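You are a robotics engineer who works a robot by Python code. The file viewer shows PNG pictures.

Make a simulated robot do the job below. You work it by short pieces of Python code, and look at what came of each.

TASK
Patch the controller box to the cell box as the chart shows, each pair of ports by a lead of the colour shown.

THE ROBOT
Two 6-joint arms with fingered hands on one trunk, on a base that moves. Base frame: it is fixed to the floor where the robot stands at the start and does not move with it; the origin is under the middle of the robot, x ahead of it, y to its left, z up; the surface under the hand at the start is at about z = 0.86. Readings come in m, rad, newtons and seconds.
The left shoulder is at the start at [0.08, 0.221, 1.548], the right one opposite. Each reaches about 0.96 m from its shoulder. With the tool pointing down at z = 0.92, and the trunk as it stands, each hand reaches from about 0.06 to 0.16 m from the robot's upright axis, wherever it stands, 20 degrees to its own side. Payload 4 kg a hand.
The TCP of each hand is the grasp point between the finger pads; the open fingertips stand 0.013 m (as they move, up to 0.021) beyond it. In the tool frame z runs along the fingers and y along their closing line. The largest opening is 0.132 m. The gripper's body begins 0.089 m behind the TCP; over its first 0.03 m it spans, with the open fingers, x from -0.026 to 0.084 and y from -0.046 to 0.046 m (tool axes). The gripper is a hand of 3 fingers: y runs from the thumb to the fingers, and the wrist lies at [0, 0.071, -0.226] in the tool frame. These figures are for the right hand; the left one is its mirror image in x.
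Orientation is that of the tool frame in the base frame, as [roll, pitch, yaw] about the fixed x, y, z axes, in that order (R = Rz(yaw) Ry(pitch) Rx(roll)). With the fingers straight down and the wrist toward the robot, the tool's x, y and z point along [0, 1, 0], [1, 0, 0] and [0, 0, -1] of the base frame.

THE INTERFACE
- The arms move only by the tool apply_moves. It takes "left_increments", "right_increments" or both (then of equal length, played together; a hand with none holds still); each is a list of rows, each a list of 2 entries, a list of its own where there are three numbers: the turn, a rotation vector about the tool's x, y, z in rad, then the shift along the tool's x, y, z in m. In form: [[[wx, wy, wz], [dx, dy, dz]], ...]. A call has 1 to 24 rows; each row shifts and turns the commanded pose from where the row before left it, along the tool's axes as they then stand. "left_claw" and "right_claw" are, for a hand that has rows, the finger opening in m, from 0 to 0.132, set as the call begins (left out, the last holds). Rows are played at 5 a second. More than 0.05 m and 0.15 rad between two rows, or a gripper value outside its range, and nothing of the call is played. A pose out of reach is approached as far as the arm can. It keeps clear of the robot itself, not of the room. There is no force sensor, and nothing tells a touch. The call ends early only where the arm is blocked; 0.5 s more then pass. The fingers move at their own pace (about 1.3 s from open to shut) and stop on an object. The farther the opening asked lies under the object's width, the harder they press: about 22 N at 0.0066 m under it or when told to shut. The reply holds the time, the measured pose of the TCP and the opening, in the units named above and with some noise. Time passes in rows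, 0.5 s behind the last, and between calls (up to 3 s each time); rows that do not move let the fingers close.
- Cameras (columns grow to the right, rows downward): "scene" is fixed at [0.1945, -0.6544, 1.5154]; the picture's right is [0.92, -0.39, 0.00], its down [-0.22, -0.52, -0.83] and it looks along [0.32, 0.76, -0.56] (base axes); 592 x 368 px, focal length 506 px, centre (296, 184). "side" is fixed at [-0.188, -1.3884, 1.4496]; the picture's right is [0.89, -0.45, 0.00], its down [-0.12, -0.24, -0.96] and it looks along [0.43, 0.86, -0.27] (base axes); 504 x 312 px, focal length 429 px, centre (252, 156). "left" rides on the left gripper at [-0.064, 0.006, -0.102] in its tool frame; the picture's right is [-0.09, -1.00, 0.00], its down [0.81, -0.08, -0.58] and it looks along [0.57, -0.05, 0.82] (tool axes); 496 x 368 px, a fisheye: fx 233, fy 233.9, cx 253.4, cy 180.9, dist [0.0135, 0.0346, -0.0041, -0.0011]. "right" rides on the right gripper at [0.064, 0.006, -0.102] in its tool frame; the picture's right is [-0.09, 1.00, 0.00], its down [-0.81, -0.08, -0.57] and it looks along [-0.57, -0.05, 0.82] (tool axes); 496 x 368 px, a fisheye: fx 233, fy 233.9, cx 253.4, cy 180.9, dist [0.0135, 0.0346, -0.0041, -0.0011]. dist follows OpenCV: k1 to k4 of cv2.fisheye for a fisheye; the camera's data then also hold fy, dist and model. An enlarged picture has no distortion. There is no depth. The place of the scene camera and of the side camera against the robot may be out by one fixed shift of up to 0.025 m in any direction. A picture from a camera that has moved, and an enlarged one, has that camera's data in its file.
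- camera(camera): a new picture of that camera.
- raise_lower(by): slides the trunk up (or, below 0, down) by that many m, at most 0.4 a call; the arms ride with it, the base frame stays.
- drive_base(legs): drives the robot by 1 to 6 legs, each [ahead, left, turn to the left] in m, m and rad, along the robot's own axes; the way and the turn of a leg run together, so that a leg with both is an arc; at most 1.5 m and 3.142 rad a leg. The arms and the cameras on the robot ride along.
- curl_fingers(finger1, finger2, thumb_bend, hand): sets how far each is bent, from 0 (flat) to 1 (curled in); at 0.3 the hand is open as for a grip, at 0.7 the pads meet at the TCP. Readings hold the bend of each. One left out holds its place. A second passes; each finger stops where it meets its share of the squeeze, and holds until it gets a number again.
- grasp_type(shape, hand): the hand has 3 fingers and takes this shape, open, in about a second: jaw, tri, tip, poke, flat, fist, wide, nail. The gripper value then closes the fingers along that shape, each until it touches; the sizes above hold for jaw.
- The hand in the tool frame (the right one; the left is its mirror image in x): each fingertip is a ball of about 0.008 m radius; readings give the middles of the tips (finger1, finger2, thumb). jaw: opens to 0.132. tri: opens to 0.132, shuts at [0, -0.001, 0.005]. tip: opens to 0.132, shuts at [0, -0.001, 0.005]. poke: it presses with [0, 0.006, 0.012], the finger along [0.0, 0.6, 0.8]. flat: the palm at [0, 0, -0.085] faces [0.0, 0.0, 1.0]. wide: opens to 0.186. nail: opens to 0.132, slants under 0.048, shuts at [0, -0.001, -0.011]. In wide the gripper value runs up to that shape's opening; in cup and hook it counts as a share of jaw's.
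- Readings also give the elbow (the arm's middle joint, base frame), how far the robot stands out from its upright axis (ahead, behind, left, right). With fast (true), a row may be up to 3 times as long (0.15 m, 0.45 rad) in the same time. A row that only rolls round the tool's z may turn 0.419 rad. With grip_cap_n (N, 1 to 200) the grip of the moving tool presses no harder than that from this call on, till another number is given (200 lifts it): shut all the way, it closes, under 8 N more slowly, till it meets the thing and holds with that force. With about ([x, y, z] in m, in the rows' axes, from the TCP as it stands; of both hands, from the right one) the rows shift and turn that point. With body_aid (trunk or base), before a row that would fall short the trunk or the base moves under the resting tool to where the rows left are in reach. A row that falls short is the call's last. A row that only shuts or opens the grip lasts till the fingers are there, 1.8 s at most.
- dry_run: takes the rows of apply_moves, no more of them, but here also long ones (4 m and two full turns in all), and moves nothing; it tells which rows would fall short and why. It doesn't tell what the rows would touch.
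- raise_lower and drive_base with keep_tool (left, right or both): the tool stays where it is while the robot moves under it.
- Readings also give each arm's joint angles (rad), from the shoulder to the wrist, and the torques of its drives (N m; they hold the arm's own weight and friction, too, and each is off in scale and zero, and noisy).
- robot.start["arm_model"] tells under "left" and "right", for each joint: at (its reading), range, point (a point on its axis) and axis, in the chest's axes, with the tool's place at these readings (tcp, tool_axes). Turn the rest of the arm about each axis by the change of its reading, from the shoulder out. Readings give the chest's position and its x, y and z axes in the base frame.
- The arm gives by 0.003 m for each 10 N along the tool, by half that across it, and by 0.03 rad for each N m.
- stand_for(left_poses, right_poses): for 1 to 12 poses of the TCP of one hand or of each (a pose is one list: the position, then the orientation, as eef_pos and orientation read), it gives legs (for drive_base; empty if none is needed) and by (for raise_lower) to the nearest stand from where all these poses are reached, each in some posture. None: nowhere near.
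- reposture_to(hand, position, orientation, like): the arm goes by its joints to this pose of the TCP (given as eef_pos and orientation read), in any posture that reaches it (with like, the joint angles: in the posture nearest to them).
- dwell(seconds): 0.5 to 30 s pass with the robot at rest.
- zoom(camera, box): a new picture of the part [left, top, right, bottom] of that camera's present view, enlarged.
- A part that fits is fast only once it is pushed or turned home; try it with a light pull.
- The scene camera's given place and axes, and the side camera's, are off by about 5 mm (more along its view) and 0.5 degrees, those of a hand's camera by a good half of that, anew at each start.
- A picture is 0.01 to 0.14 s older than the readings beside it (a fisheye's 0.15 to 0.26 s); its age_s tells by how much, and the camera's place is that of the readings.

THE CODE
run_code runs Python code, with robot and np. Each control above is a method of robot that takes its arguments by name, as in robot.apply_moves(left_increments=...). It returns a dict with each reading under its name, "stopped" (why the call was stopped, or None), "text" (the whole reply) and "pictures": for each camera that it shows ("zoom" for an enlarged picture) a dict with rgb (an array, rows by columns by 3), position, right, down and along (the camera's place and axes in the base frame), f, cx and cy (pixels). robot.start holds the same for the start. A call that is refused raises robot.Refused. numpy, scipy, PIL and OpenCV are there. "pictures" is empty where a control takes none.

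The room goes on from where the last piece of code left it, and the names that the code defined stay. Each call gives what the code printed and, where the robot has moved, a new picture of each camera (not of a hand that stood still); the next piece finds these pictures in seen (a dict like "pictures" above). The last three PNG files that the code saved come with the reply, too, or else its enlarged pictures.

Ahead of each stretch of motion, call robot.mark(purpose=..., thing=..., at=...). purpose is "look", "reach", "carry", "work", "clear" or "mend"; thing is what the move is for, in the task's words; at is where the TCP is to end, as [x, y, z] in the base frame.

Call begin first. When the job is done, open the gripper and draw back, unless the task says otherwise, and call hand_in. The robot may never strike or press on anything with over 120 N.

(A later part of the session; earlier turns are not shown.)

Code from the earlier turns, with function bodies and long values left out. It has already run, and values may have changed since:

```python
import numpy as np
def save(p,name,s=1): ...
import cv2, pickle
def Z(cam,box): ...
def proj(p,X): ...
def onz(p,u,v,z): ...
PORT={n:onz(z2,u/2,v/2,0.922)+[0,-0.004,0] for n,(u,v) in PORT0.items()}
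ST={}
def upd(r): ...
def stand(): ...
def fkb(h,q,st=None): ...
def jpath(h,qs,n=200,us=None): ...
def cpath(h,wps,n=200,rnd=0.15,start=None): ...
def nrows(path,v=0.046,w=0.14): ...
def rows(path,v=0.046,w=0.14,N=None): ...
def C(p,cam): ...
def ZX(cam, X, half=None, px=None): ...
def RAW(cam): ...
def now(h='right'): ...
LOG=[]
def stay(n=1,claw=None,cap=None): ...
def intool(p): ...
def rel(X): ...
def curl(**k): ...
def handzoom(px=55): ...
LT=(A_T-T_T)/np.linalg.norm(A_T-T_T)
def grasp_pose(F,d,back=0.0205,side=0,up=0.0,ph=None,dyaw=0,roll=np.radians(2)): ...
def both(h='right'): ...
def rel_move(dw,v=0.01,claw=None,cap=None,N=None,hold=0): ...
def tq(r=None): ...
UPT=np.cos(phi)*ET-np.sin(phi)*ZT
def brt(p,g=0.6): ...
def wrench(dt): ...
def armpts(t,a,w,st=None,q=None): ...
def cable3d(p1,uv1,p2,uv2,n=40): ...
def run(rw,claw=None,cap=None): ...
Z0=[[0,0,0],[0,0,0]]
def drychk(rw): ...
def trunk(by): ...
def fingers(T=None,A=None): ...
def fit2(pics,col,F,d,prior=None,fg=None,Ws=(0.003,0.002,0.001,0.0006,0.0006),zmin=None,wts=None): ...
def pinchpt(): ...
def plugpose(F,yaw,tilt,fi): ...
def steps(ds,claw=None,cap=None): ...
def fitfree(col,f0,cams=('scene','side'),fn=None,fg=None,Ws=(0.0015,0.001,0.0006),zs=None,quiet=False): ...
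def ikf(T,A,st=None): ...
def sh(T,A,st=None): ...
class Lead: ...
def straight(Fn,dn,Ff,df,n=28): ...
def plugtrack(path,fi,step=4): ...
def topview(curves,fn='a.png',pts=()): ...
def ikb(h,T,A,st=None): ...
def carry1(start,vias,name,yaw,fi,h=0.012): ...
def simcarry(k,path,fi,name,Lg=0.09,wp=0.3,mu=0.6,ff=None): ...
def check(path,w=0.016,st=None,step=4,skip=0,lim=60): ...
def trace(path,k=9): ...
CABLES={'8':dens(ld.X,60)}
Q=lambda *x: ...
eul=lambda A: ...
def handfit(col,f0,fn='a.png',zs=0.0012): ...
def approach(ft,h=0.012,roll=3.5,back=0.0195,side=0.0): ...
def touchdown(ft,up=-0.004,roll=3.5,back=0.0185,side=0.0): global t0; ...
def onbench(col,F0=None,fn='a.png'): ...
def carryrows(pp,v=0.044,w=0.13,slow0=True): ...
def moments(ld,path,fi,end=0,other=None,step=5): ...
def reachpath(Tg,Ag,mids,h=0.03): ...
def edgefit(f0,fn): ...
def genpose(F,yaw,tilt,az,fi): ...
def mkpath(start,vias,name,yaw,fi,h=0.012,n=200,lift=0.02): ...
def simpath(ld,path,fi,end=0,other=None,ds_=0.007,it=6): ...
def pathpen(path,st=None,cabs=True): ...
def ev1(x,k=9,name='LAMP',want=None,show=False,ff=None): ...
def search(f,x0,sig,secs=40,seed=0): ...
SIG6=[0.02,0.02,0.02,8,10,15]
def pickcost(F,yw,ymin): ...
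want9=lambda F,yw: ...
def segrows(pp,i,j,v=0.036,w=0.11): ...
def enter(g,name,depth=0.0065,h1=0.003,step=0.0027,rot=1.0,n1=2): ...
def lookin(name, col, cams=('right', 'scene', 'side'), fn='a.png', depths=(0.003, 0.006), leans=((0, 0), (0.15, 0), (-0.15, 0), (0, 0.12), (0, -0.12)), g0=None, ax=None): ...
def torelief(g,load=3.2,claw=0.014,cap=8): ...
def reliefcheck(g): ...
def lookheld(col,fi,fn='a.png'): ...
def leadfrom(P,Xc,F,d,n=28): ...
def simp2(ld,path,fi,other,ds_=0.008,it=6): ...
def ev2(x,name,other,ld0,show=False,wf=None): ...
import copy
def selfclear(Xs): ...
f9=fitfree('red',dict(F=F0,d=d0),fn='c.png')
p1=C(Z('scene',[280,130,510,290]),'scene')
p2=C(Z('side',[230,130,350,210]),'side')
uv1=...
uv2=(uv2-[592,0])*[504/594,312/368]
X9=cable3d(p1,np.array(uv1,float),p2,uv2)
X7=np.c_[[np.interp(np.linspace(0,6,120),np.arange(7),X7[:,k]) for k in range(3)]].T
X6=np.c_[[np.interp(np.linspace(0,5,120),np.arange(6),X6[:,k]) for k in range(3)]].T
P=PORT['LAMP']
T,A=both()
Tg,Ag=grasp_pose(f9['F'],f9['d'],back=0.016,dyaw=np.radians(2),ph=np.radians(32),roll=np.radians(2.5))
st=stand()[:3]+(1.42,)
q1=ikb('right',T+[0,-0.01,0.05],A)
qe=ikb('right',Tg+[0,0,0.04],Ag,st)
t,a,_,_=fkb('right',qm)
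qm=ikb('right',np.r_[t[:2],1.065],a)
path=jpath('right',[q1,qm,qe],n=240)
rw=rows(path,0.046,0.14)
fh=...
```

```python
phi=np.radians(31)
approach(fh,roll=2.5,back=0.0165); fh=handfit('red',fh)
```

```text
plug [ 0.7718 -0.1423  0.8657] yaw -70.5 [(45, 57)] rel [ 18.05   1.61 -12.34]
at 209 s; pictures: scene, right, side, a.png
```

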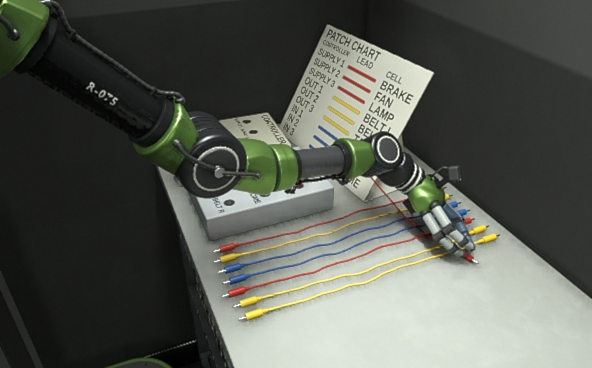

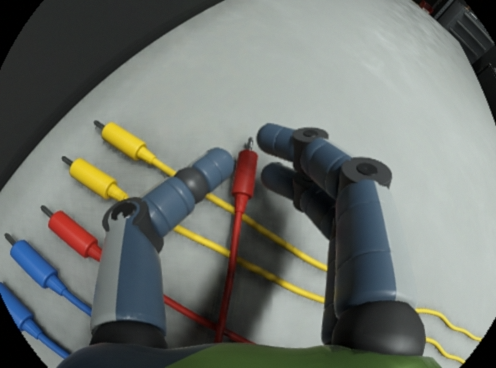

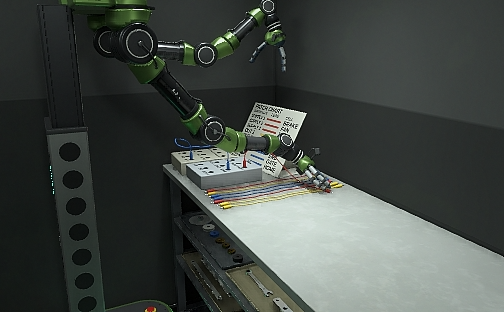

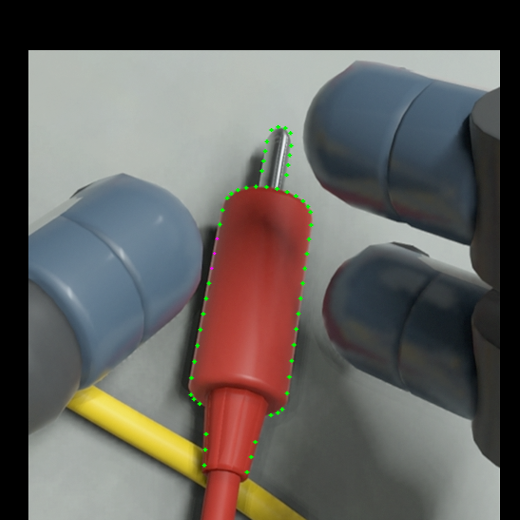

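```python
touchdown(fh,up=-0.0015,back=0.0165,roll=2.5)
fh2=handfit('red',fh,fn='b.png')
T,A=now(); ims=[]
for cam in ('scene','side'):
    uv=proj(C(RAW(cam),cam),f9['F']-0.012*f9['d'])[0]; hw=18 if cam=='scene' else 12
    ims.append(cv2.resize(brt(Z(cam,[uv[0]-hw*1.6,uv[1]-hw,uv[0]+hw*1.6,uv[1]+hw]),0.7)['rgb'],(888,552),interpolation=cv2.INTER_CUBIC))
save(np.hstack(ims),'a.png')
```

```text
force [ 2.3744 -0.6326  3.9065] z 0.8769 cmd 0.8735 tips [[1.31, 15.52, 0.09], [-0.38, -15.84, -1.2]]
plug [ 0.772  -0.1425  0.8655] yaw -70.4 [(38, 50)] rel [16.33  0.4  -2.05]
at 210 s; pictures: scene, right, side, b.png, a.png
```

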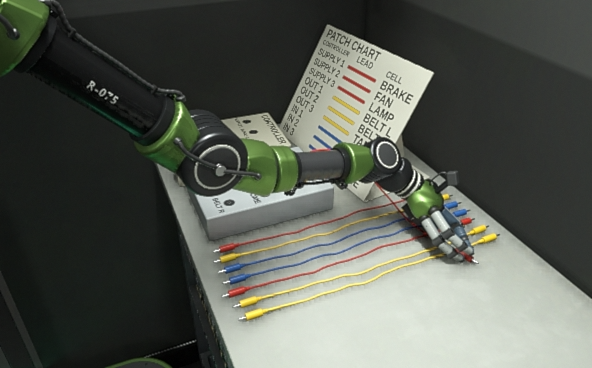

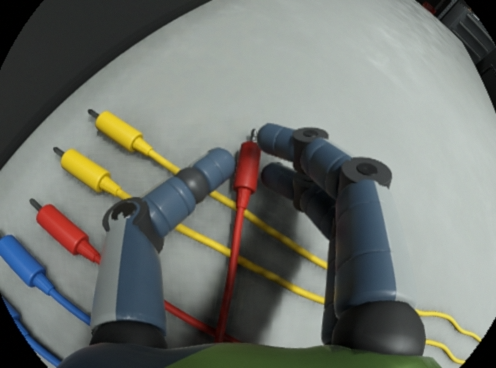

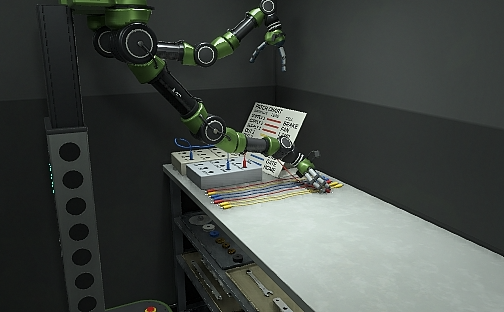

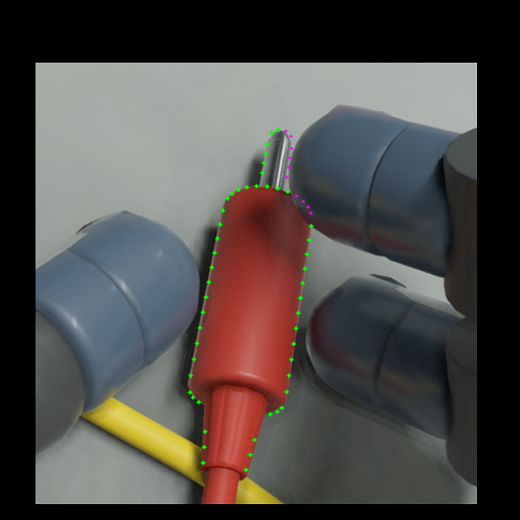

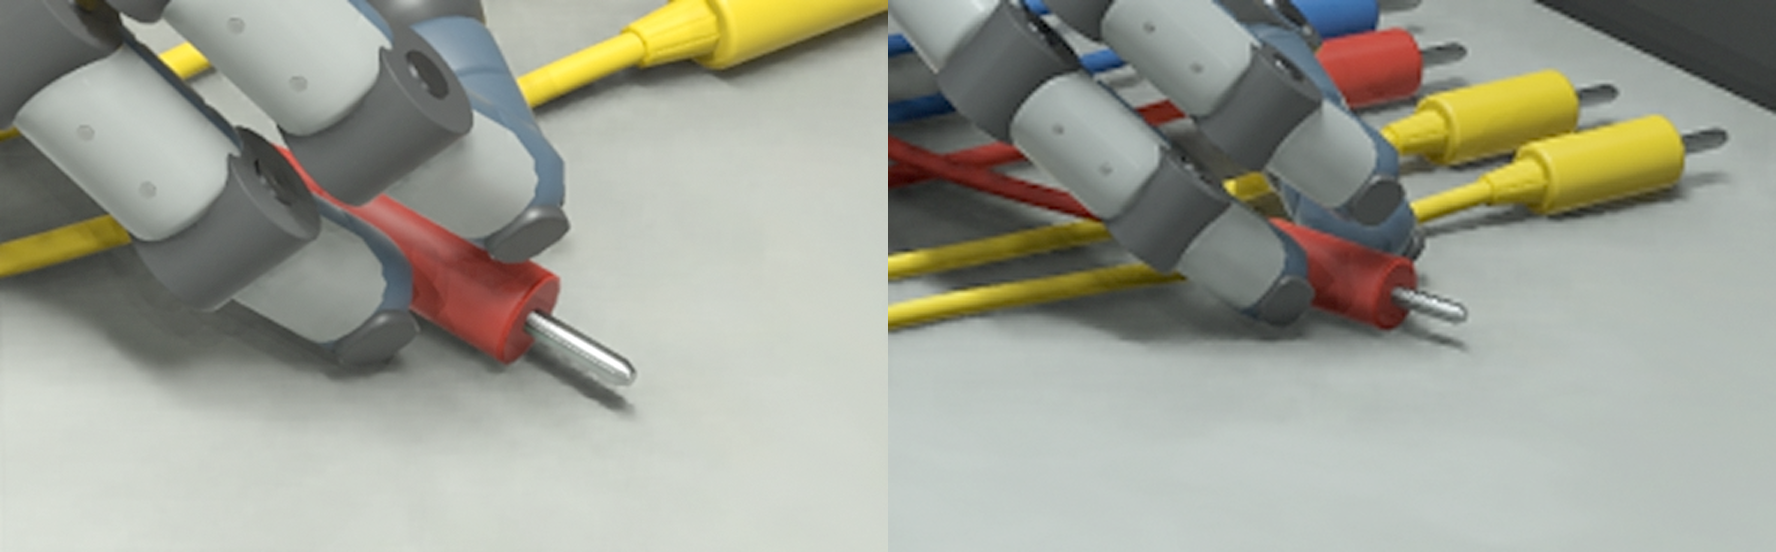

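```python
def snap(col,fi,fn=None):
    robot.camera(camera='right'); T,A=now(); ph=handzoom(50); pt=intool(ph); m,L=pinchpt()
    def prior(F,d):
        e=m-F; e-=d*(e@d); return e/0.003
    f1=fit2([pt],col,fi['F'],fi['d'],prior,fingers(),(0.004,0.003,0.002,0.001,0.0006,0.0006))
    F=T+A@f1['F']; d=A@f1['d']; pcs=[C(ZX(cam,SNAPC),cam) for cam in ('scene','side')]
    f2=fit2(pcs,col,F,d,None,fingers(T,A),(0.004,0.003,0.002,0.001,0.0006,0.0006))
    print('t',ST['time'],'hand F',rel(f1['F']).round(2),'lat/up',np.degrees([f1['d']@LT,f1['d']@UPT]).round(1),f1['inl'],'| world F',(f2['F']*1e3).round(1),'pitch %.1f yaw %.1f'%(np.degrees(np.arcsin(f2['d'][2])),np.degrees(np.arctan2(f2['d'][1],f2['d'][0]))),f2['inl'],ST['right_bend'],rel(ST['right_fingertips'])[1:].round(1).tolist())
    f1['pics']=[ph]+pcs; f1['w']=f2
    return f1
def strip(fs,fn='a.png'):
    rws=[]
    for f in fs:
        ims=[]
        for p in f['pics']:
            im=brt(p,0.75)['rgb']; H,W=im.shape[:2]; ims.append(cv2.resize(im[:,W//2-H//2:W//2+H//2],(440,440),interpolation=cv2.INTER_AREA))
        rws.append(np.hstack(ims))
    save(np.vstack(rws),fn)
print([k for k in ST if 'time' in k])
tn,an=now(); fi0=dict(F=an.T@(fh2['F']-tn),d=an.T@fh2['d']); SNAPC=f9['F']-0.012*f9['d']+[0,0,0.008]
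curl(finger2=0.69,thumb_bend=0.72)
robot.mark(purpose='carry',thing='second plug of the red lead to SUPPLY 3',at=[0.53,0.33,0.97])
rel_move([0,0.001,0.013],v=0.007)
```

```text
['time']
bend [0.66, 0.67, 0.67] tips rel [[10.28, 5.13, 20.65], [0.52, 14.26, -0.78], [-0.57, -14.54, 0.17]] w 0.0149
at 212 s; pictures: scene, right, side
```

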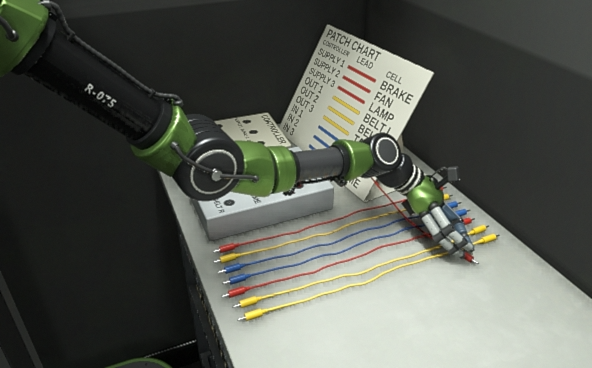

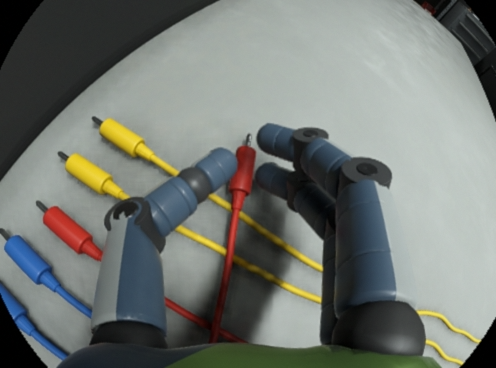

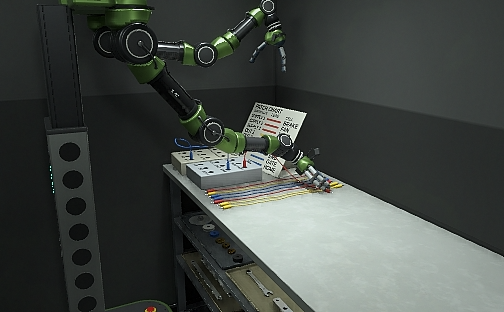

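```python
print(ST['right_bend'],rel(ST['right_fingertips']).tolist(),ST['right_eef_pos'])
s0=snap('red',fi0); strip([s0])
```

```text
[0.66, 0.68, 0.67] [[10.28, 5.13, 20.65], [0.18, 12.94, -0.93], [0.06, -14.51, -0.37]] [0.7658, -0.1263, 0.8868]
t 211.5 hand F [17.89 -0.62 -9.36] lat/up [0.9 2.7] [(43, 49)] | world F [ 771.  -146.2  866.6] pitch -1.9 yaw -71.5 [(26, 38), (31, 41)] [0.66, 0.68, 0.67] [[0.2, 12.9, -0.9], [0.1, -14.5, -0.4]]
at 212 s; pictures: a.png
```

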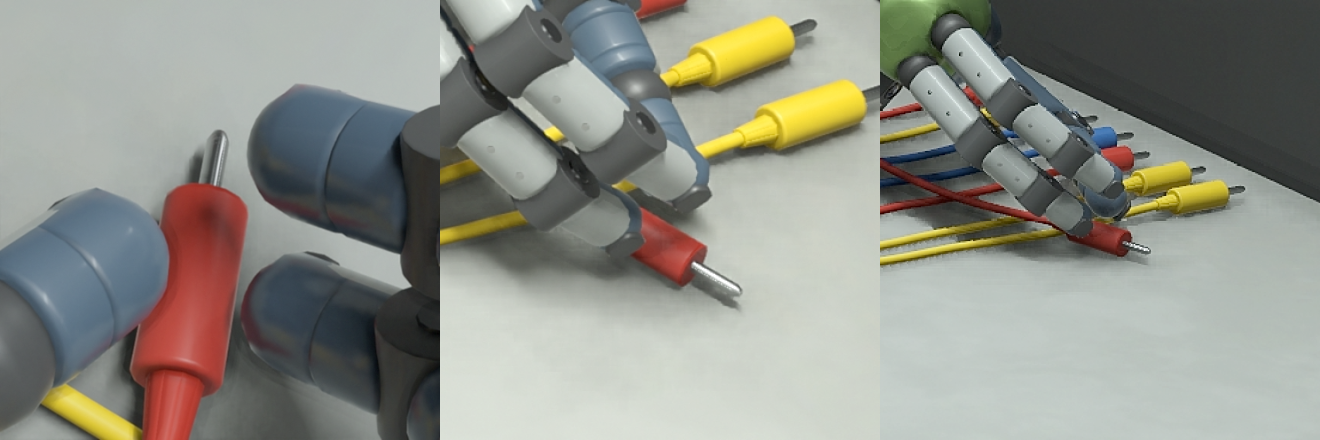

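```python
robot.mark(purpose='mend',thing='slipped plug of the red lead',at=[0.767,-0.127,0.876])
fh=handfit('red',fh2,fn=None)
tn,an=now(); t0=tq(); Tg,Ag=grasp_pose(fh['F'],fh['d'],back=0.0165,up=-0.0015+fh['F'][2]-0.8665,roll=np.radians(2.5))
run([Z0]+rows(cpath('right',[(Tg,Ag)],start=(tn,an)),v=0.006,w=0.05),claw=0.013,cap=10)
print('force',wrench(tq()-t0),'z',ST['right_eef_pos'][2],'cmd',Tg[2].round(4),'tips',rel(ST['right_fingertips'])[1:].tolist())
fh2=handfit('red',fh,fn='b.png')
```

```text
plug [ 0.7714 -0.1429  0.8661] yaw -70.3 [(41, 51)] rel [18.39 -0.45 -9.69]
force [0.4883 0.0031 3.8227] z 0.8766 cmd 0.8739 tips [[0.47, 17.32, 1.06], [-0.32, -16.33, -1.12]]
plug [ 0.7719 -0.1433  0.8654] yaw -70.6 [(38, 48)] rel [17.03  0.91 -1.81]
at 213 s; pictures: scene, right, side, b.png
```

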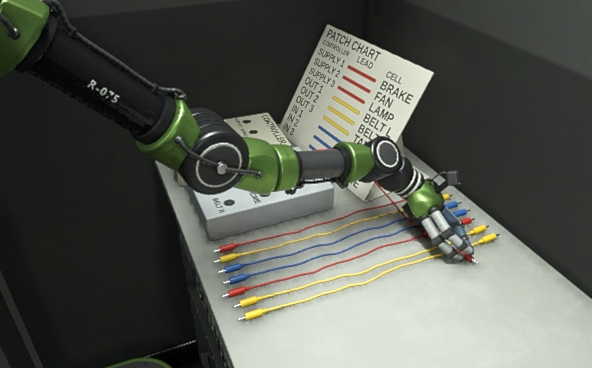

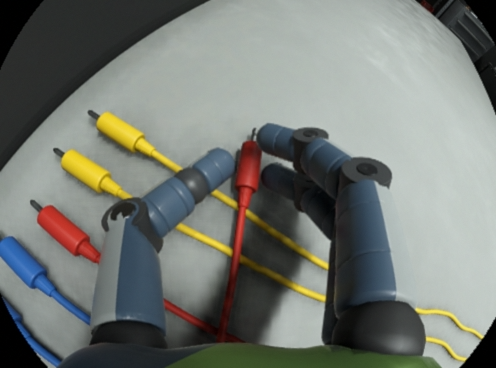

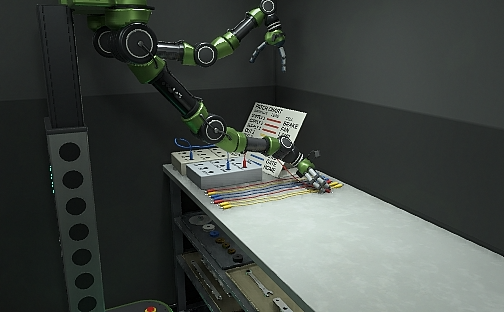

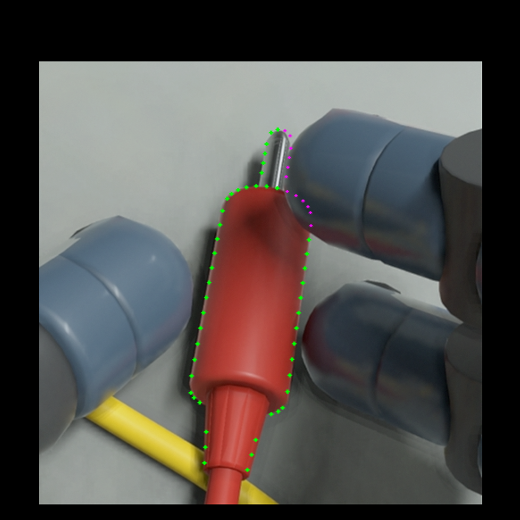

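```python
tn,an=now(); fi0=dict(F=an.T@(fh2['F']-tn),d=an.T@fh2['d'])
stay(2,claw=0.0055); print(ST['right_gripper_width'],'force',wrench(tq()-t0))
s0=snap('red',fi0); strip([s0])
```

```text
0.0065 force [0.5786 0.0155 3.1195]
t 214.1 hand F [15.9   0.71  1.08] lat/up [-1.5  4.3] [(12, 17)] | world F [ 770.2 -146.6  866.7] pitch -2.1 yaw -69.9 [(28, 43), (26, 39)] [0.72, 0.67, 0.69] [[-0.0, 14.9, 0.3], [-1.1, -9.1, 3.2]]
at 214 s; pictures: scene, right, side, a.png
```

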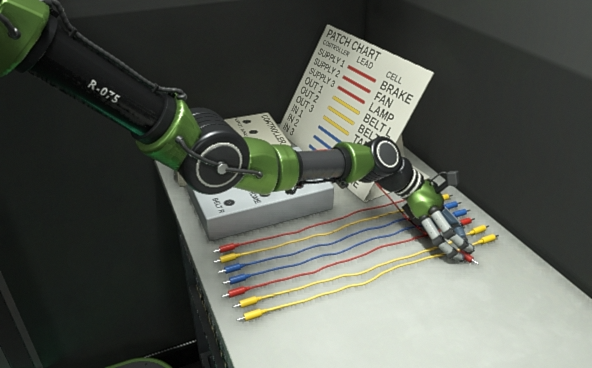

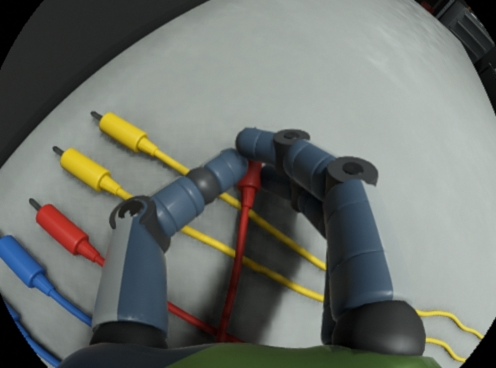

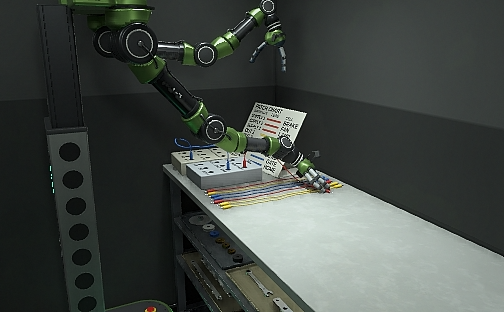

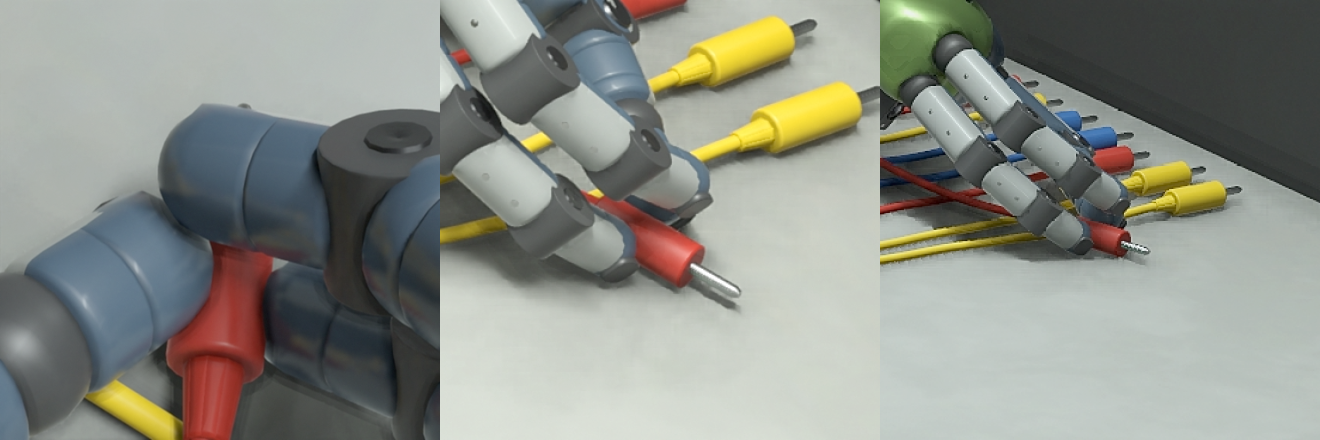

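```python
stay(1,claw=0.0115); print(ST['right_bend'],rel(ST['right_fingertips']).round(1).tolist(),'force',wrench(tq()-t0))
s0=snap('red',fi0)
curl(finger2=0.68,thumb_bend=0.687); print('force',wrench(tq()-t0))
s1=snap('red',s0); strip([s0,s1])
```

```text
[0.72, 0.66, 0.68] [[6.2, -2.5, 18.6], [-0.1, 15.7, 1.2], [-0.7, -11.3, 2.4]] force [0.1214 0.343  2.7655]
t 214.8 hand F [16.16  0.2   2.01] lat/up [-2.6  6.7] [(12, 20)] | world F [ 770.4 -146.6  866.5] pitch -0.6 yaw -69.4 [(24, 41), (26, 40)] [0.72, 0.66, 0.68] [[-0.1, 15.7, 1.2], [-0.7, -11.3, 2.4]]
bend [0.72, 0.67, 0.67] tips rel [[5.82, -1.7, 18.23], [1.4, 13.73, 0.11], [-0.46, -12.96, 0.81]] w 0.0067
force [-2.1102 -0.2893  5.3191]
t 216.3 hand F [17.55 -0.44 -0.04] lat/up [-0.   4.8] [(14, 18)] | world F [ 770.6 -147.2  866.6] pitch -1.3 yaw -71.9 [(25, 40), (24, 39)] [0.72, 0.67, 0.67] [[1.4, 13.7, 0.1], [-0.5, -13.0, 0.8]]
at 216 s; pictures: scene, side, a.png
```

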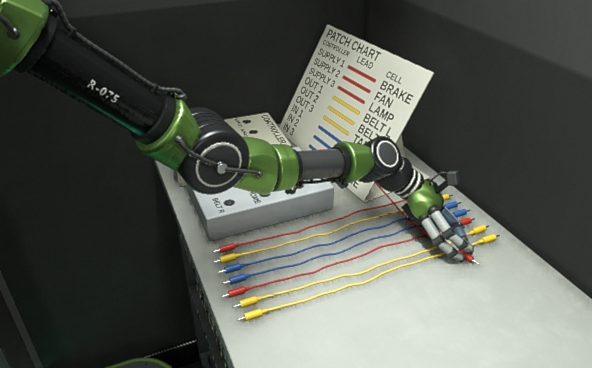

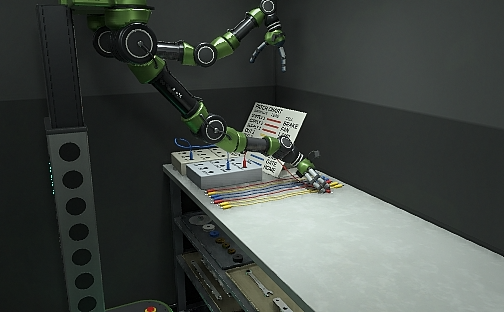

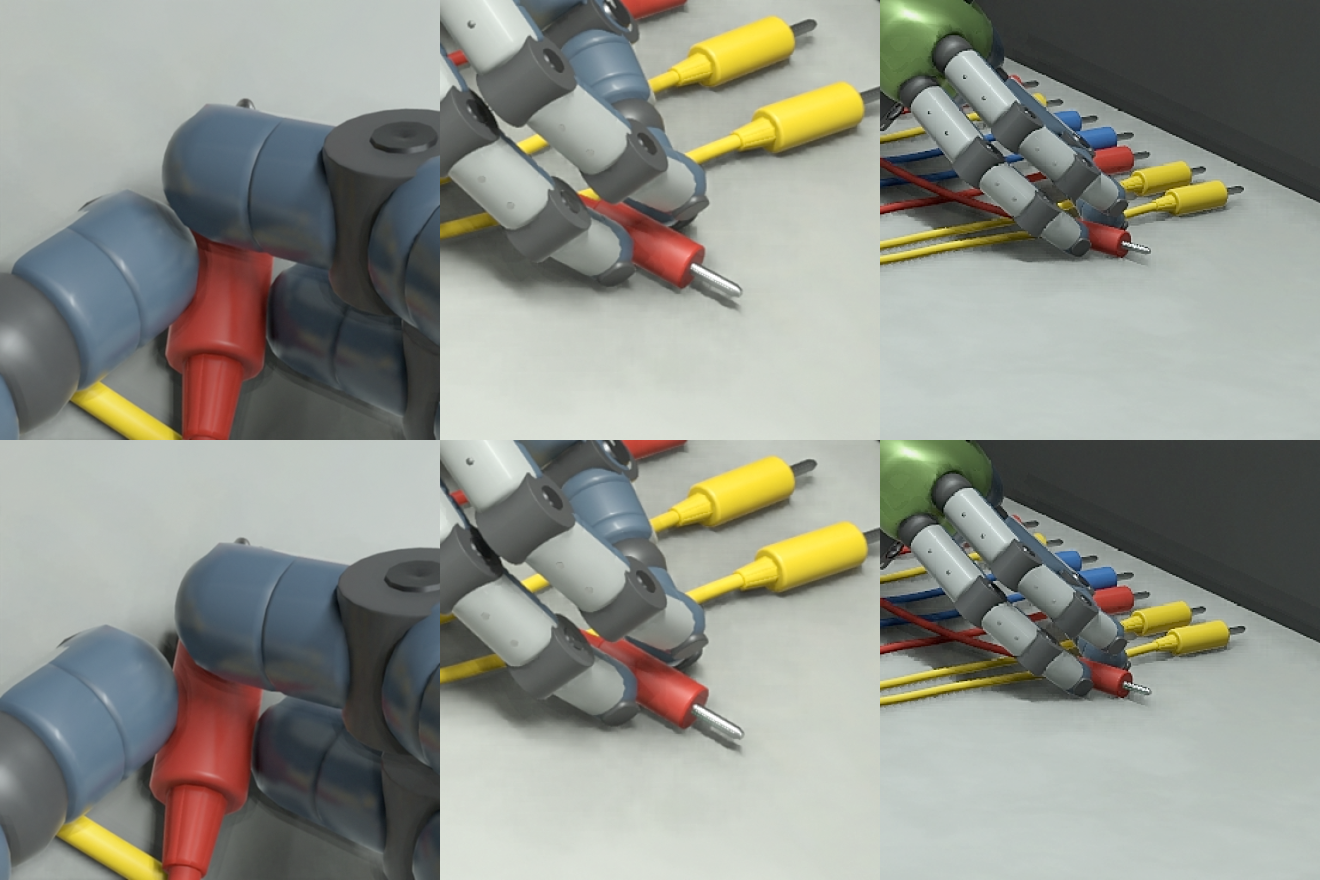

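```python
robot.mark(purpose='carry',thing='second plug of the red lead to SUPPLY 3',at=[0.53,0.33,0.97])
steps([(0,0,2),(0,0.3,3),(0,0.5,5),(0,0.3,4)])
s2=snap('red',s1); strip([s1,s2])
```

```text
t 218.4 hand F [16.54 -0.4   1.14] lat/up [3.9 7.4] [(13, 16)] | world F [ 770.1 -146.6  879.6] pitch 1.9 yaw -75.5 [(29, 41), (26, 40)] [0.72, 0.69, 0.68] [[-0.8, 11.3, -0.9], [-0.5, -13.0, 0.8]]
at 218 s; pictures: scene, right, side, a.png
```

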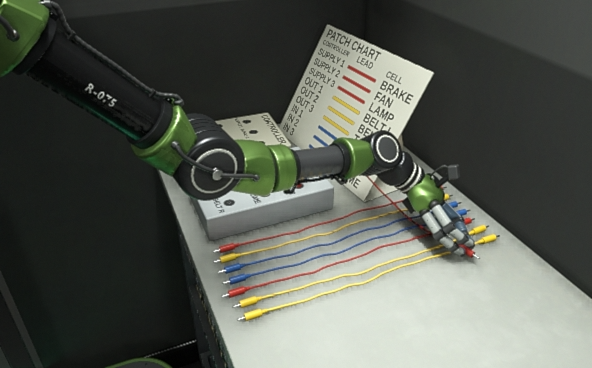

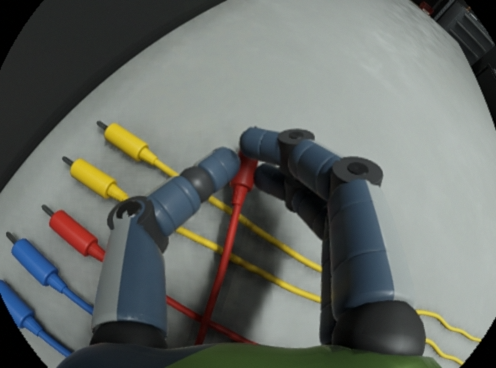

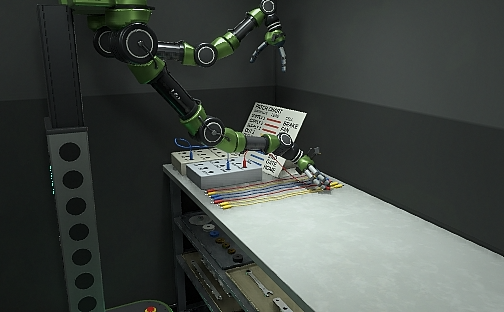

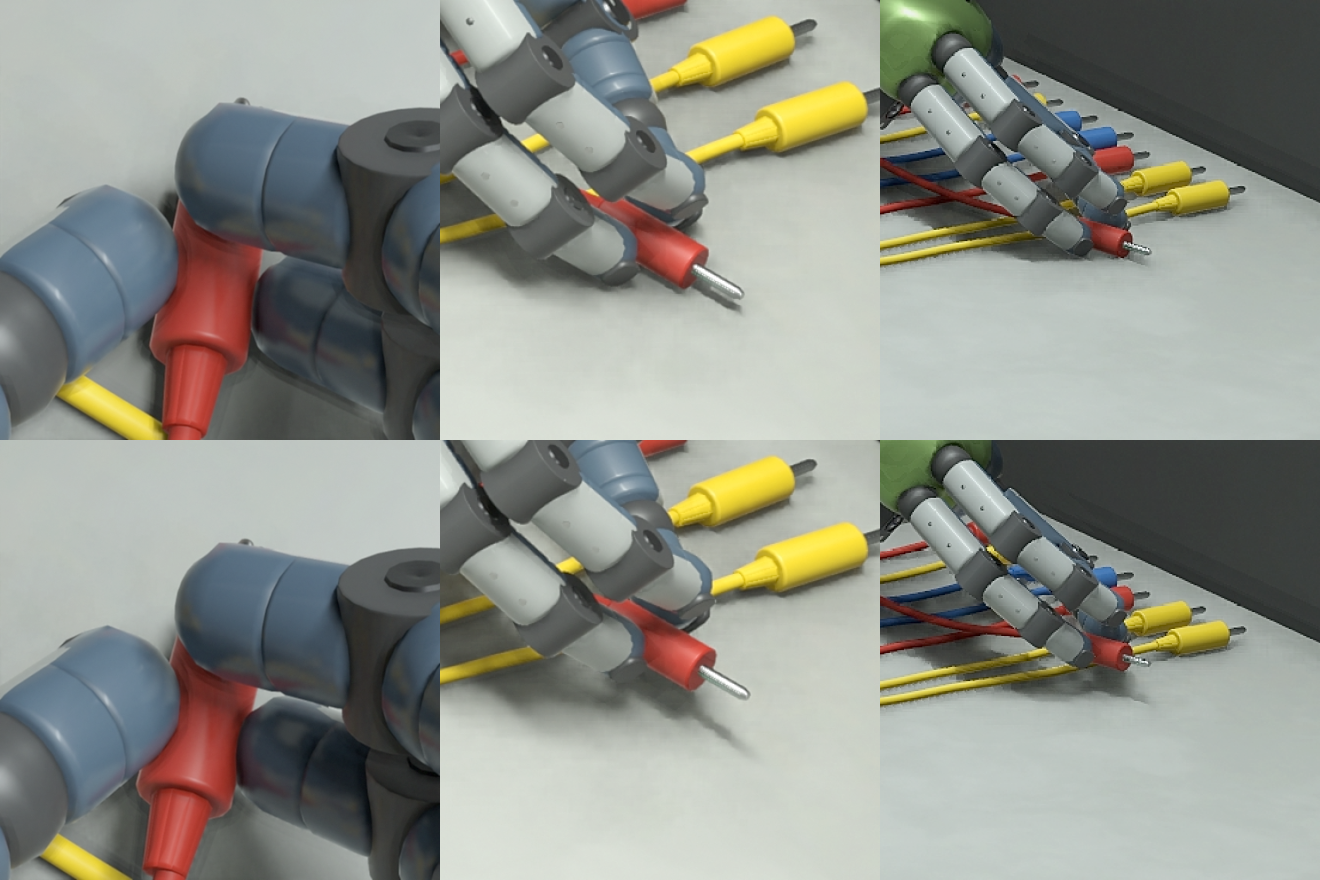

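```python
LOG.append(upd(robot.dwell(seconds=3)))
s3=snap('red',s2); strip([s2,s3])
```

```text
t 221.4 hand F [16.58 -0.39  1.07] lat/up [3.8 7.5] [(13, 16)] | world F [ 771.  -143.3  878.3] pitch -3.2 yaw -69.3 [(23, 39), (15, 38)] [0.72, 0.69, 0.68] [[-0.8, 11.3, -0.9], [-0.5, -13.0, 0.8]]
at 221 s; pictures: scene, side, a.png
```

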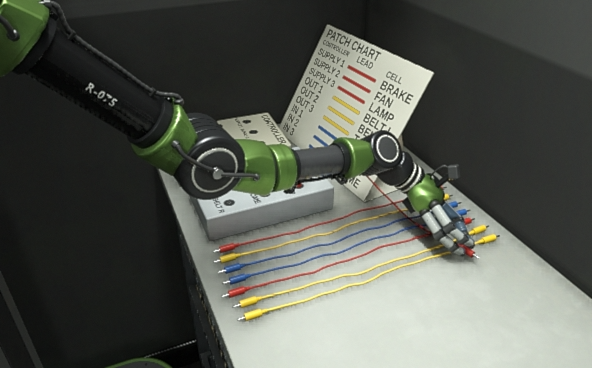

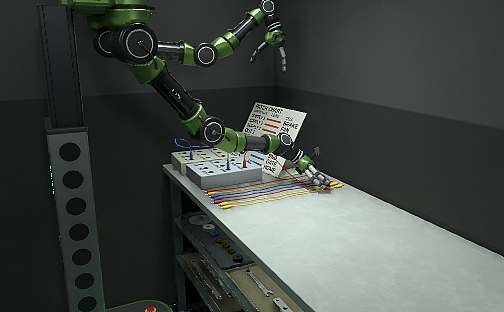

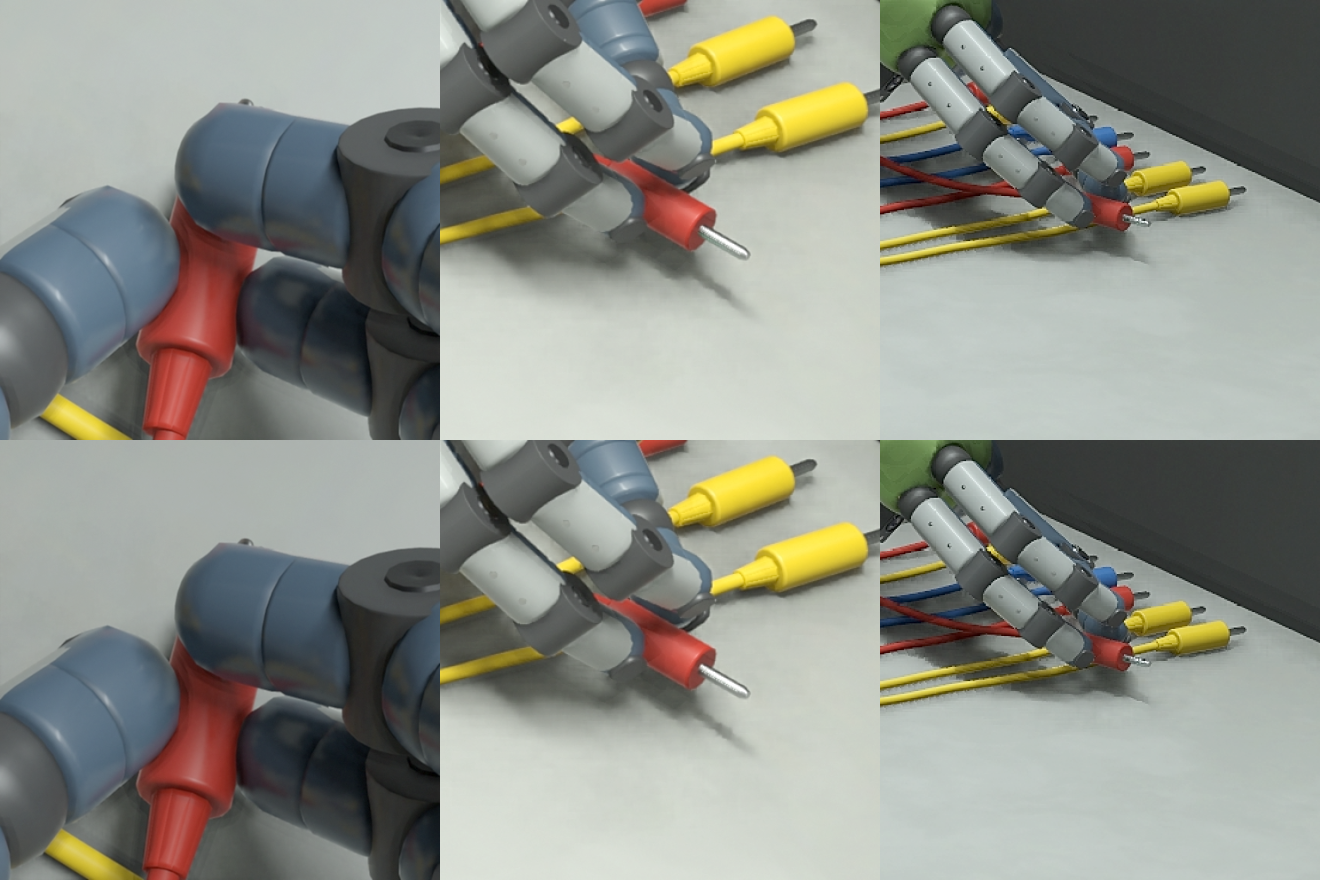

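```python
CABLES.pop('9',None)
start=both(); t,a=start
dW=s2['w']['d']; dd=a.T@dW; print('world-based d',np.degrees([dd@LT,dd@UPT]).round(1))
dd=(dd+s3['d']); dd/=np.linalg.norm(dd); fi=dict(F=s3['F'],d=dd)
ld0=leadfrom(PORT['LAMP'],X9[3:-3],t+a@fi['F'],a@fi['d'])
def ev2(x,name,other,ld0,show=False,wf=None):
    vias=x[:-1].reshape(-1,6); pp=mkpath(start,vias,name,x[-1],fi,n=24,lift=0.008); pen=pathpen(pp)
    if pen>40 and not show: return 100+pen
    ld=copy.deepcopy(ld0); m,Xs=simp2(ld,pp+[plugpose(PORT[name],x[-1],0,fi)],fi,PORT[other])
    touch=np.mean(np.maximum(0,3-m[:,2]))*1.5+np.maximum(0,22-selfclear(Xs)).max()*0.3; land=wf(ld.X) if wf else 0
    c=np.mean((m[:,0]**2+0.15*m[:,1]**2)**4)**0.125+pen+touch+land+0.25*nrows(pp)
    if show: print('cost %.1f pen %.1f touch %.1f land %.1f rows %d'%(c,pen,touch,land,nrows(pp)),'\n Mp',m[:,0].round(0),'\n My',m[:,1].round(0),'\n clear',m[:,2].round(0),'\n self',selfclear(Xs).round(0),'\n mid',ld.X[14].round(3)); return Xs
    return c
xs=[]
for x0 in (np.r_[0.74,-0.11,0.9,65,60,90, 0.57,0.02,0.95,48,55,60, 0.56,0.25,1.03,33,14,72, 45], np.r_[0.70,-0.16,0.9,60,65,80, 0.47,-0.01,1.0,32,25,30, 0.50,0.17,1.02,35,5,0, 38]):
    x=search(lambda x:ev2(x,'SUPPLY 3','LAMP',ld0),x0,np.array(SIG6*3+[4]),secs=130,seed=len(xs)); xs.append(x); print(x[:-1].reshape(-1,6).round(2),x[-1])
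    Xs=ev2(x,'SUPPLY 3','LAMP',ld0,True); topview([(X,(255-8*i,0,8*i)) for i,X in list(enumerate(Xs))[::2]]+[(CABLES['8'],(0,0,255))],'ab'[len(xs)-1]+'.png')
```

```text
world-based d [5. 8.]
evals 512 cost 20.4
[[ 0.74 -0.14  0.91 70.7  68.93 77.28]
 [ 0.59  0.01  0.96 47.33 55.64 60.52]
 [ 0.56  0.27  1.05 35.55 12.43 82.75]] 48.0930125042608
cost 20.4 pen 0.0 touch 0.0 land 0.0 rows 19 
 Mp [ 7. 11. 12. 13. 13. 14. 15. 15. 13.  9.  5.  4.  7. 14. 16. 17. 19. 16. 15. 15. 18. 17. 13. 12. 12.] 
 My [  1.   2.   1.   2.   2.   2.   3.  -5. -12. -17. -18. -18. -17. -18. -15.  -7.   5.  11.  13.  14.  10.  -7. -10. -11. -11.] 
 clear [32. 33. 33. 33. 34. 34. 35. 32. 28. 25. 22. 22. 23. 24. 21. 12. 26. 34. 40. 40. 39. 29. 26. 25. 25.] 
 self [103. 103. 103. 103. 103. 103. 103.  99.  92.  88.  87.  90.  88.  62.  40.  33.  32.  42.  42.  45.  53.  98. 100. 100. 101.] 
 mid [0.675 0.248 0.99 ]
evals 479 cost 21.5
[[  0.7   -0.17   0.89  63.95  63.73  73.66]
 [  0.47  -0.01   1.02  32.    25.9   23.58]
 [  0.5    0.18   1.01  32.7    4.8  -14.  ]] 37.83813392554971
cost 21.5 pen 0.0 touch 0.0 land 0.0 rows 21 
 Mp [ 7. 11. 12. 13. 13. 14. 14. 16. 17. 19. 20. 20. 18. 15. 12.  8.  3. -2. -3. -0. 14. 17. 16. 14. 14.] 
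 My [  1.   1.   1.   2.   2.   3.   3.   2.   1.  -1.  -3.  -6. -10. -13. -16. -17. -18. -15.  -9.  -5.  -4.  -4.  -7.  -9.  -9.] 
 clear [32. 32. 33. 33. 34. 34. 35. 35. 34. 34. 33. 32. 30. 27. 24. 22. 19. 16. 17. 24. 30. 31. 28. 27. 27.] 
 self [103. 103. 103. 103. 103. 103. 103. 103. 103. 103. 103. 103. 103. 102. 102. 101.  88.  65.  65.  87. 100.  99. 100. 100. 101.] 
 mid [0.675 0.248 0.99 ]
at 221 s; pictures: a.png, b.png
```

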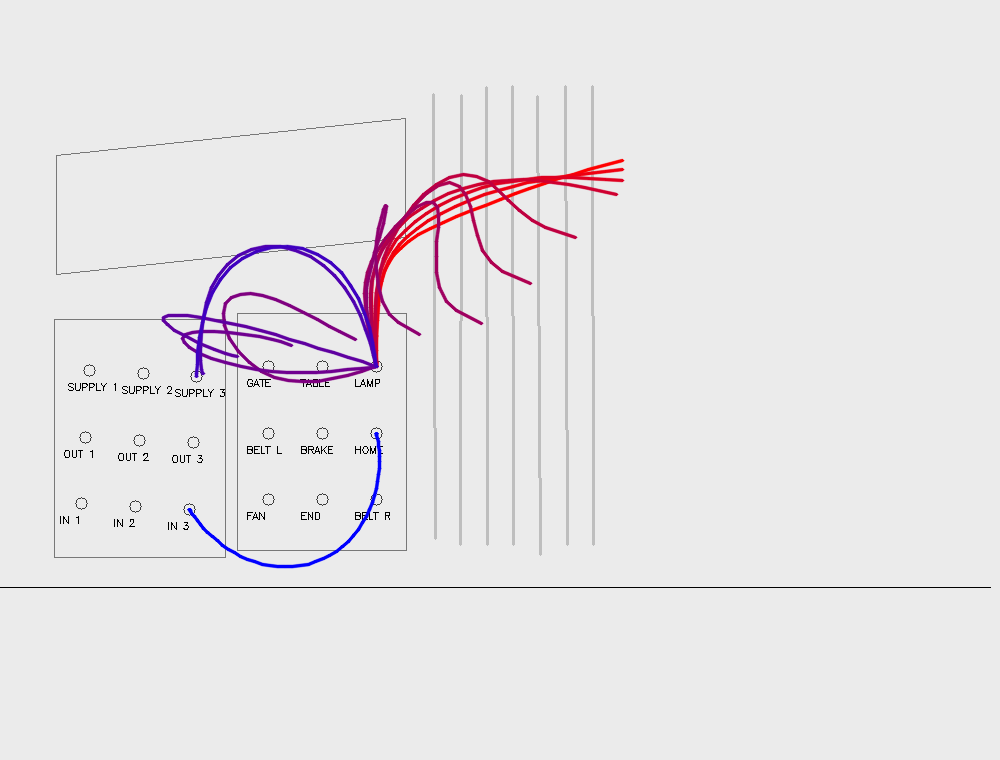

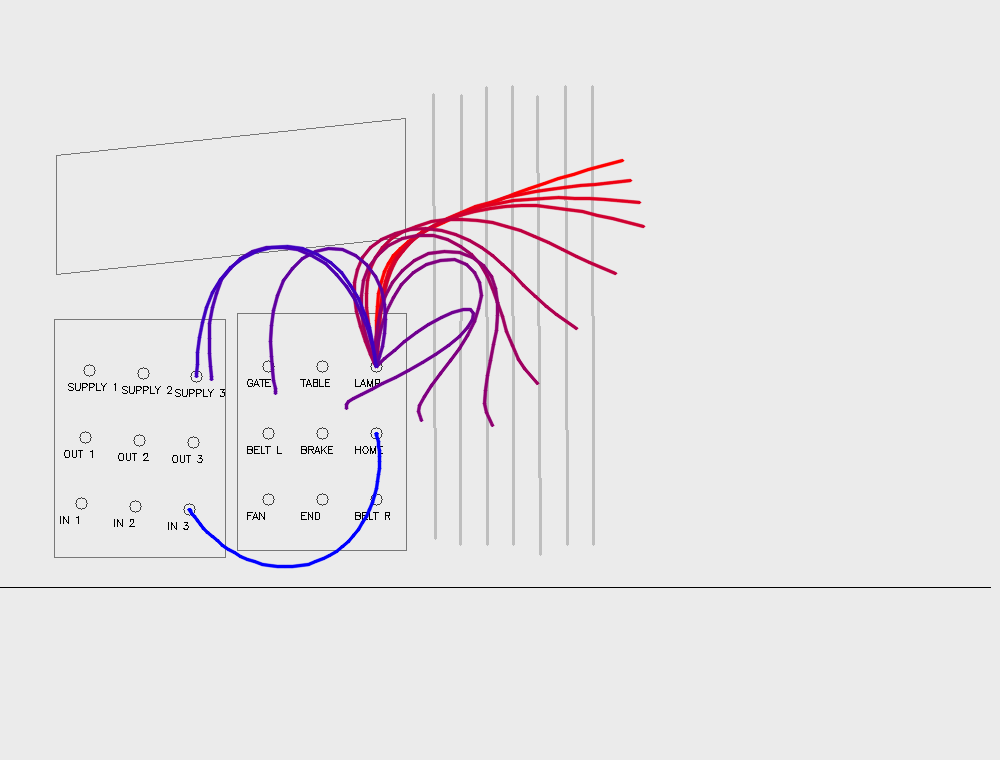

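```python
x=xs[1]; pp=mkpath(start,x[:-1].reshape(-1,6),'SUPPLY 3',x[-1],fi,lift=0.008); print(check(pp,0.01))
def snap2(col,f):
    global SNAPC
    T,A=now(); SNAPC=T+A@(f['F']-0.012*f['d']); return snap(col,f)
rw=segrows(pp,0,66); print(len(rw),pp[66][0])
if drychk(rw):
    run(rw); s4=snap2('red',s3); strip([s3,s4])
```

```text
margin (0.1, 100, 4) body 0.12 dq 0.10 rows 22 qend [-0.88  0.2   1.7   2.27  1.23  1.53] {'cell': (36, 'B0', 199), 'ctrl': (21, 'B0', 199), 'table': (13, 'A0', 0), 'cab8': (6, 'fore', 199)}
10 [ 0.6603 -0.1328  0.9246]
t 224.0 hand F [16.71 -0.6   1.57] lat/up [3.6 8.3] [(13, 15)] | world F [ 656.9 -141.1  904.4] pitch -15.8 yaw -116.4 [(16, 32), (20, 36)] [0.72, 0.69, 0.68] [[-0.8, 11.3, -0.9], [-0.5, -13.0, 0.8]]
at 224 s; pictures: scene, right, side, a.png
```

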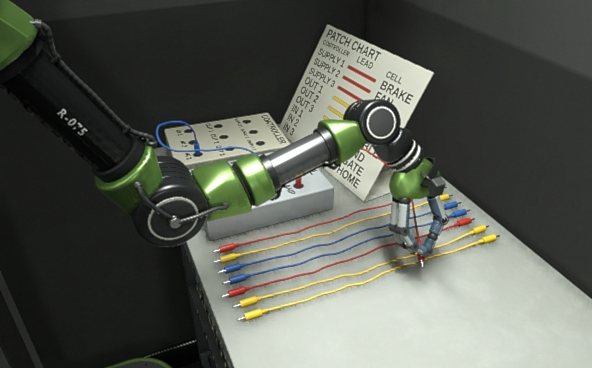

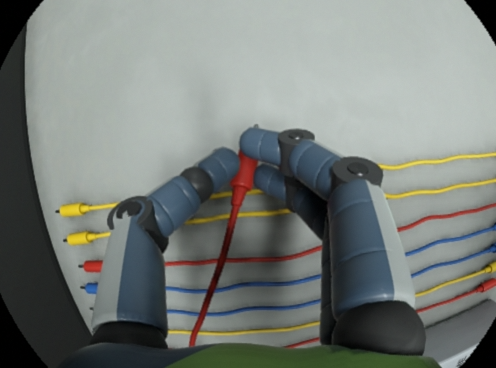

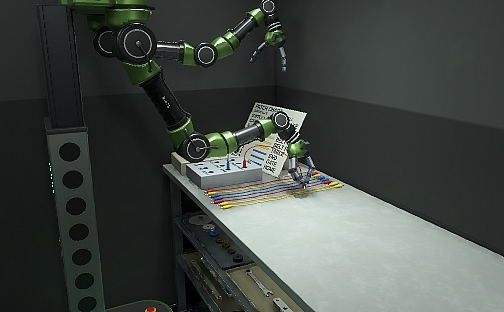

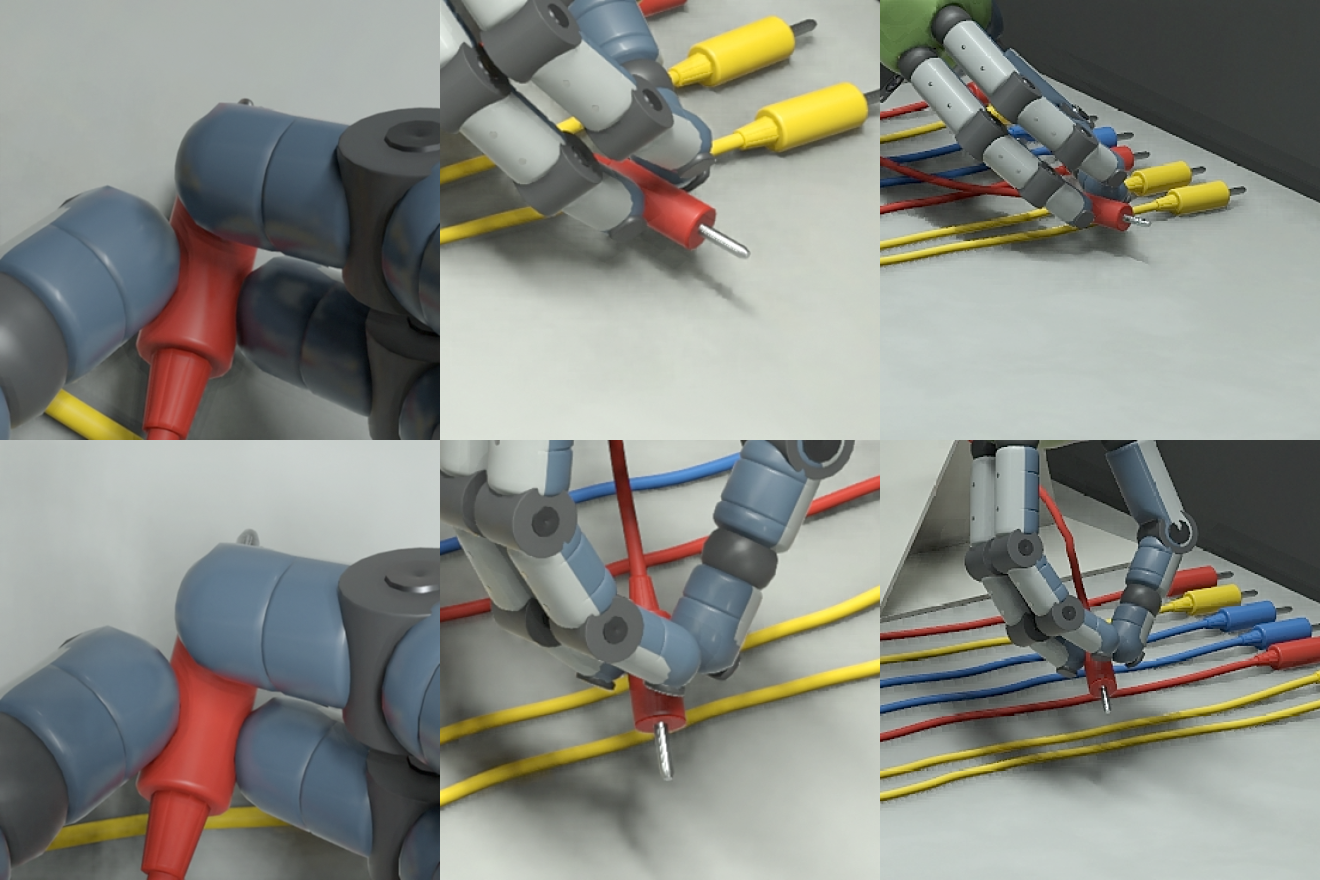

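```python
rw=segrows(pp,66,112); print(len(rw),pp[112][0])
if drychk(rw):
    run(rw); s5=snap2('red',s4); strip([s4,s5])
```

```text
8 [ 0.4974 -0.027   1.0181]
t 226.9 hand F [12.67  3.35  3.03] lat/up [19.5 12.6] [(2, 2)] | world F [ 483.5  -38.9 1005. ] pitch -47.9 yaw -169.0 [(1, 2), (12, 26)] [0.72, 0.71, 0.68] [[-1.5, 9.1, -1.4], [-0.5, -13.0, 0.8]]
at 227 s; pictures: scene, right, side, a.png
```

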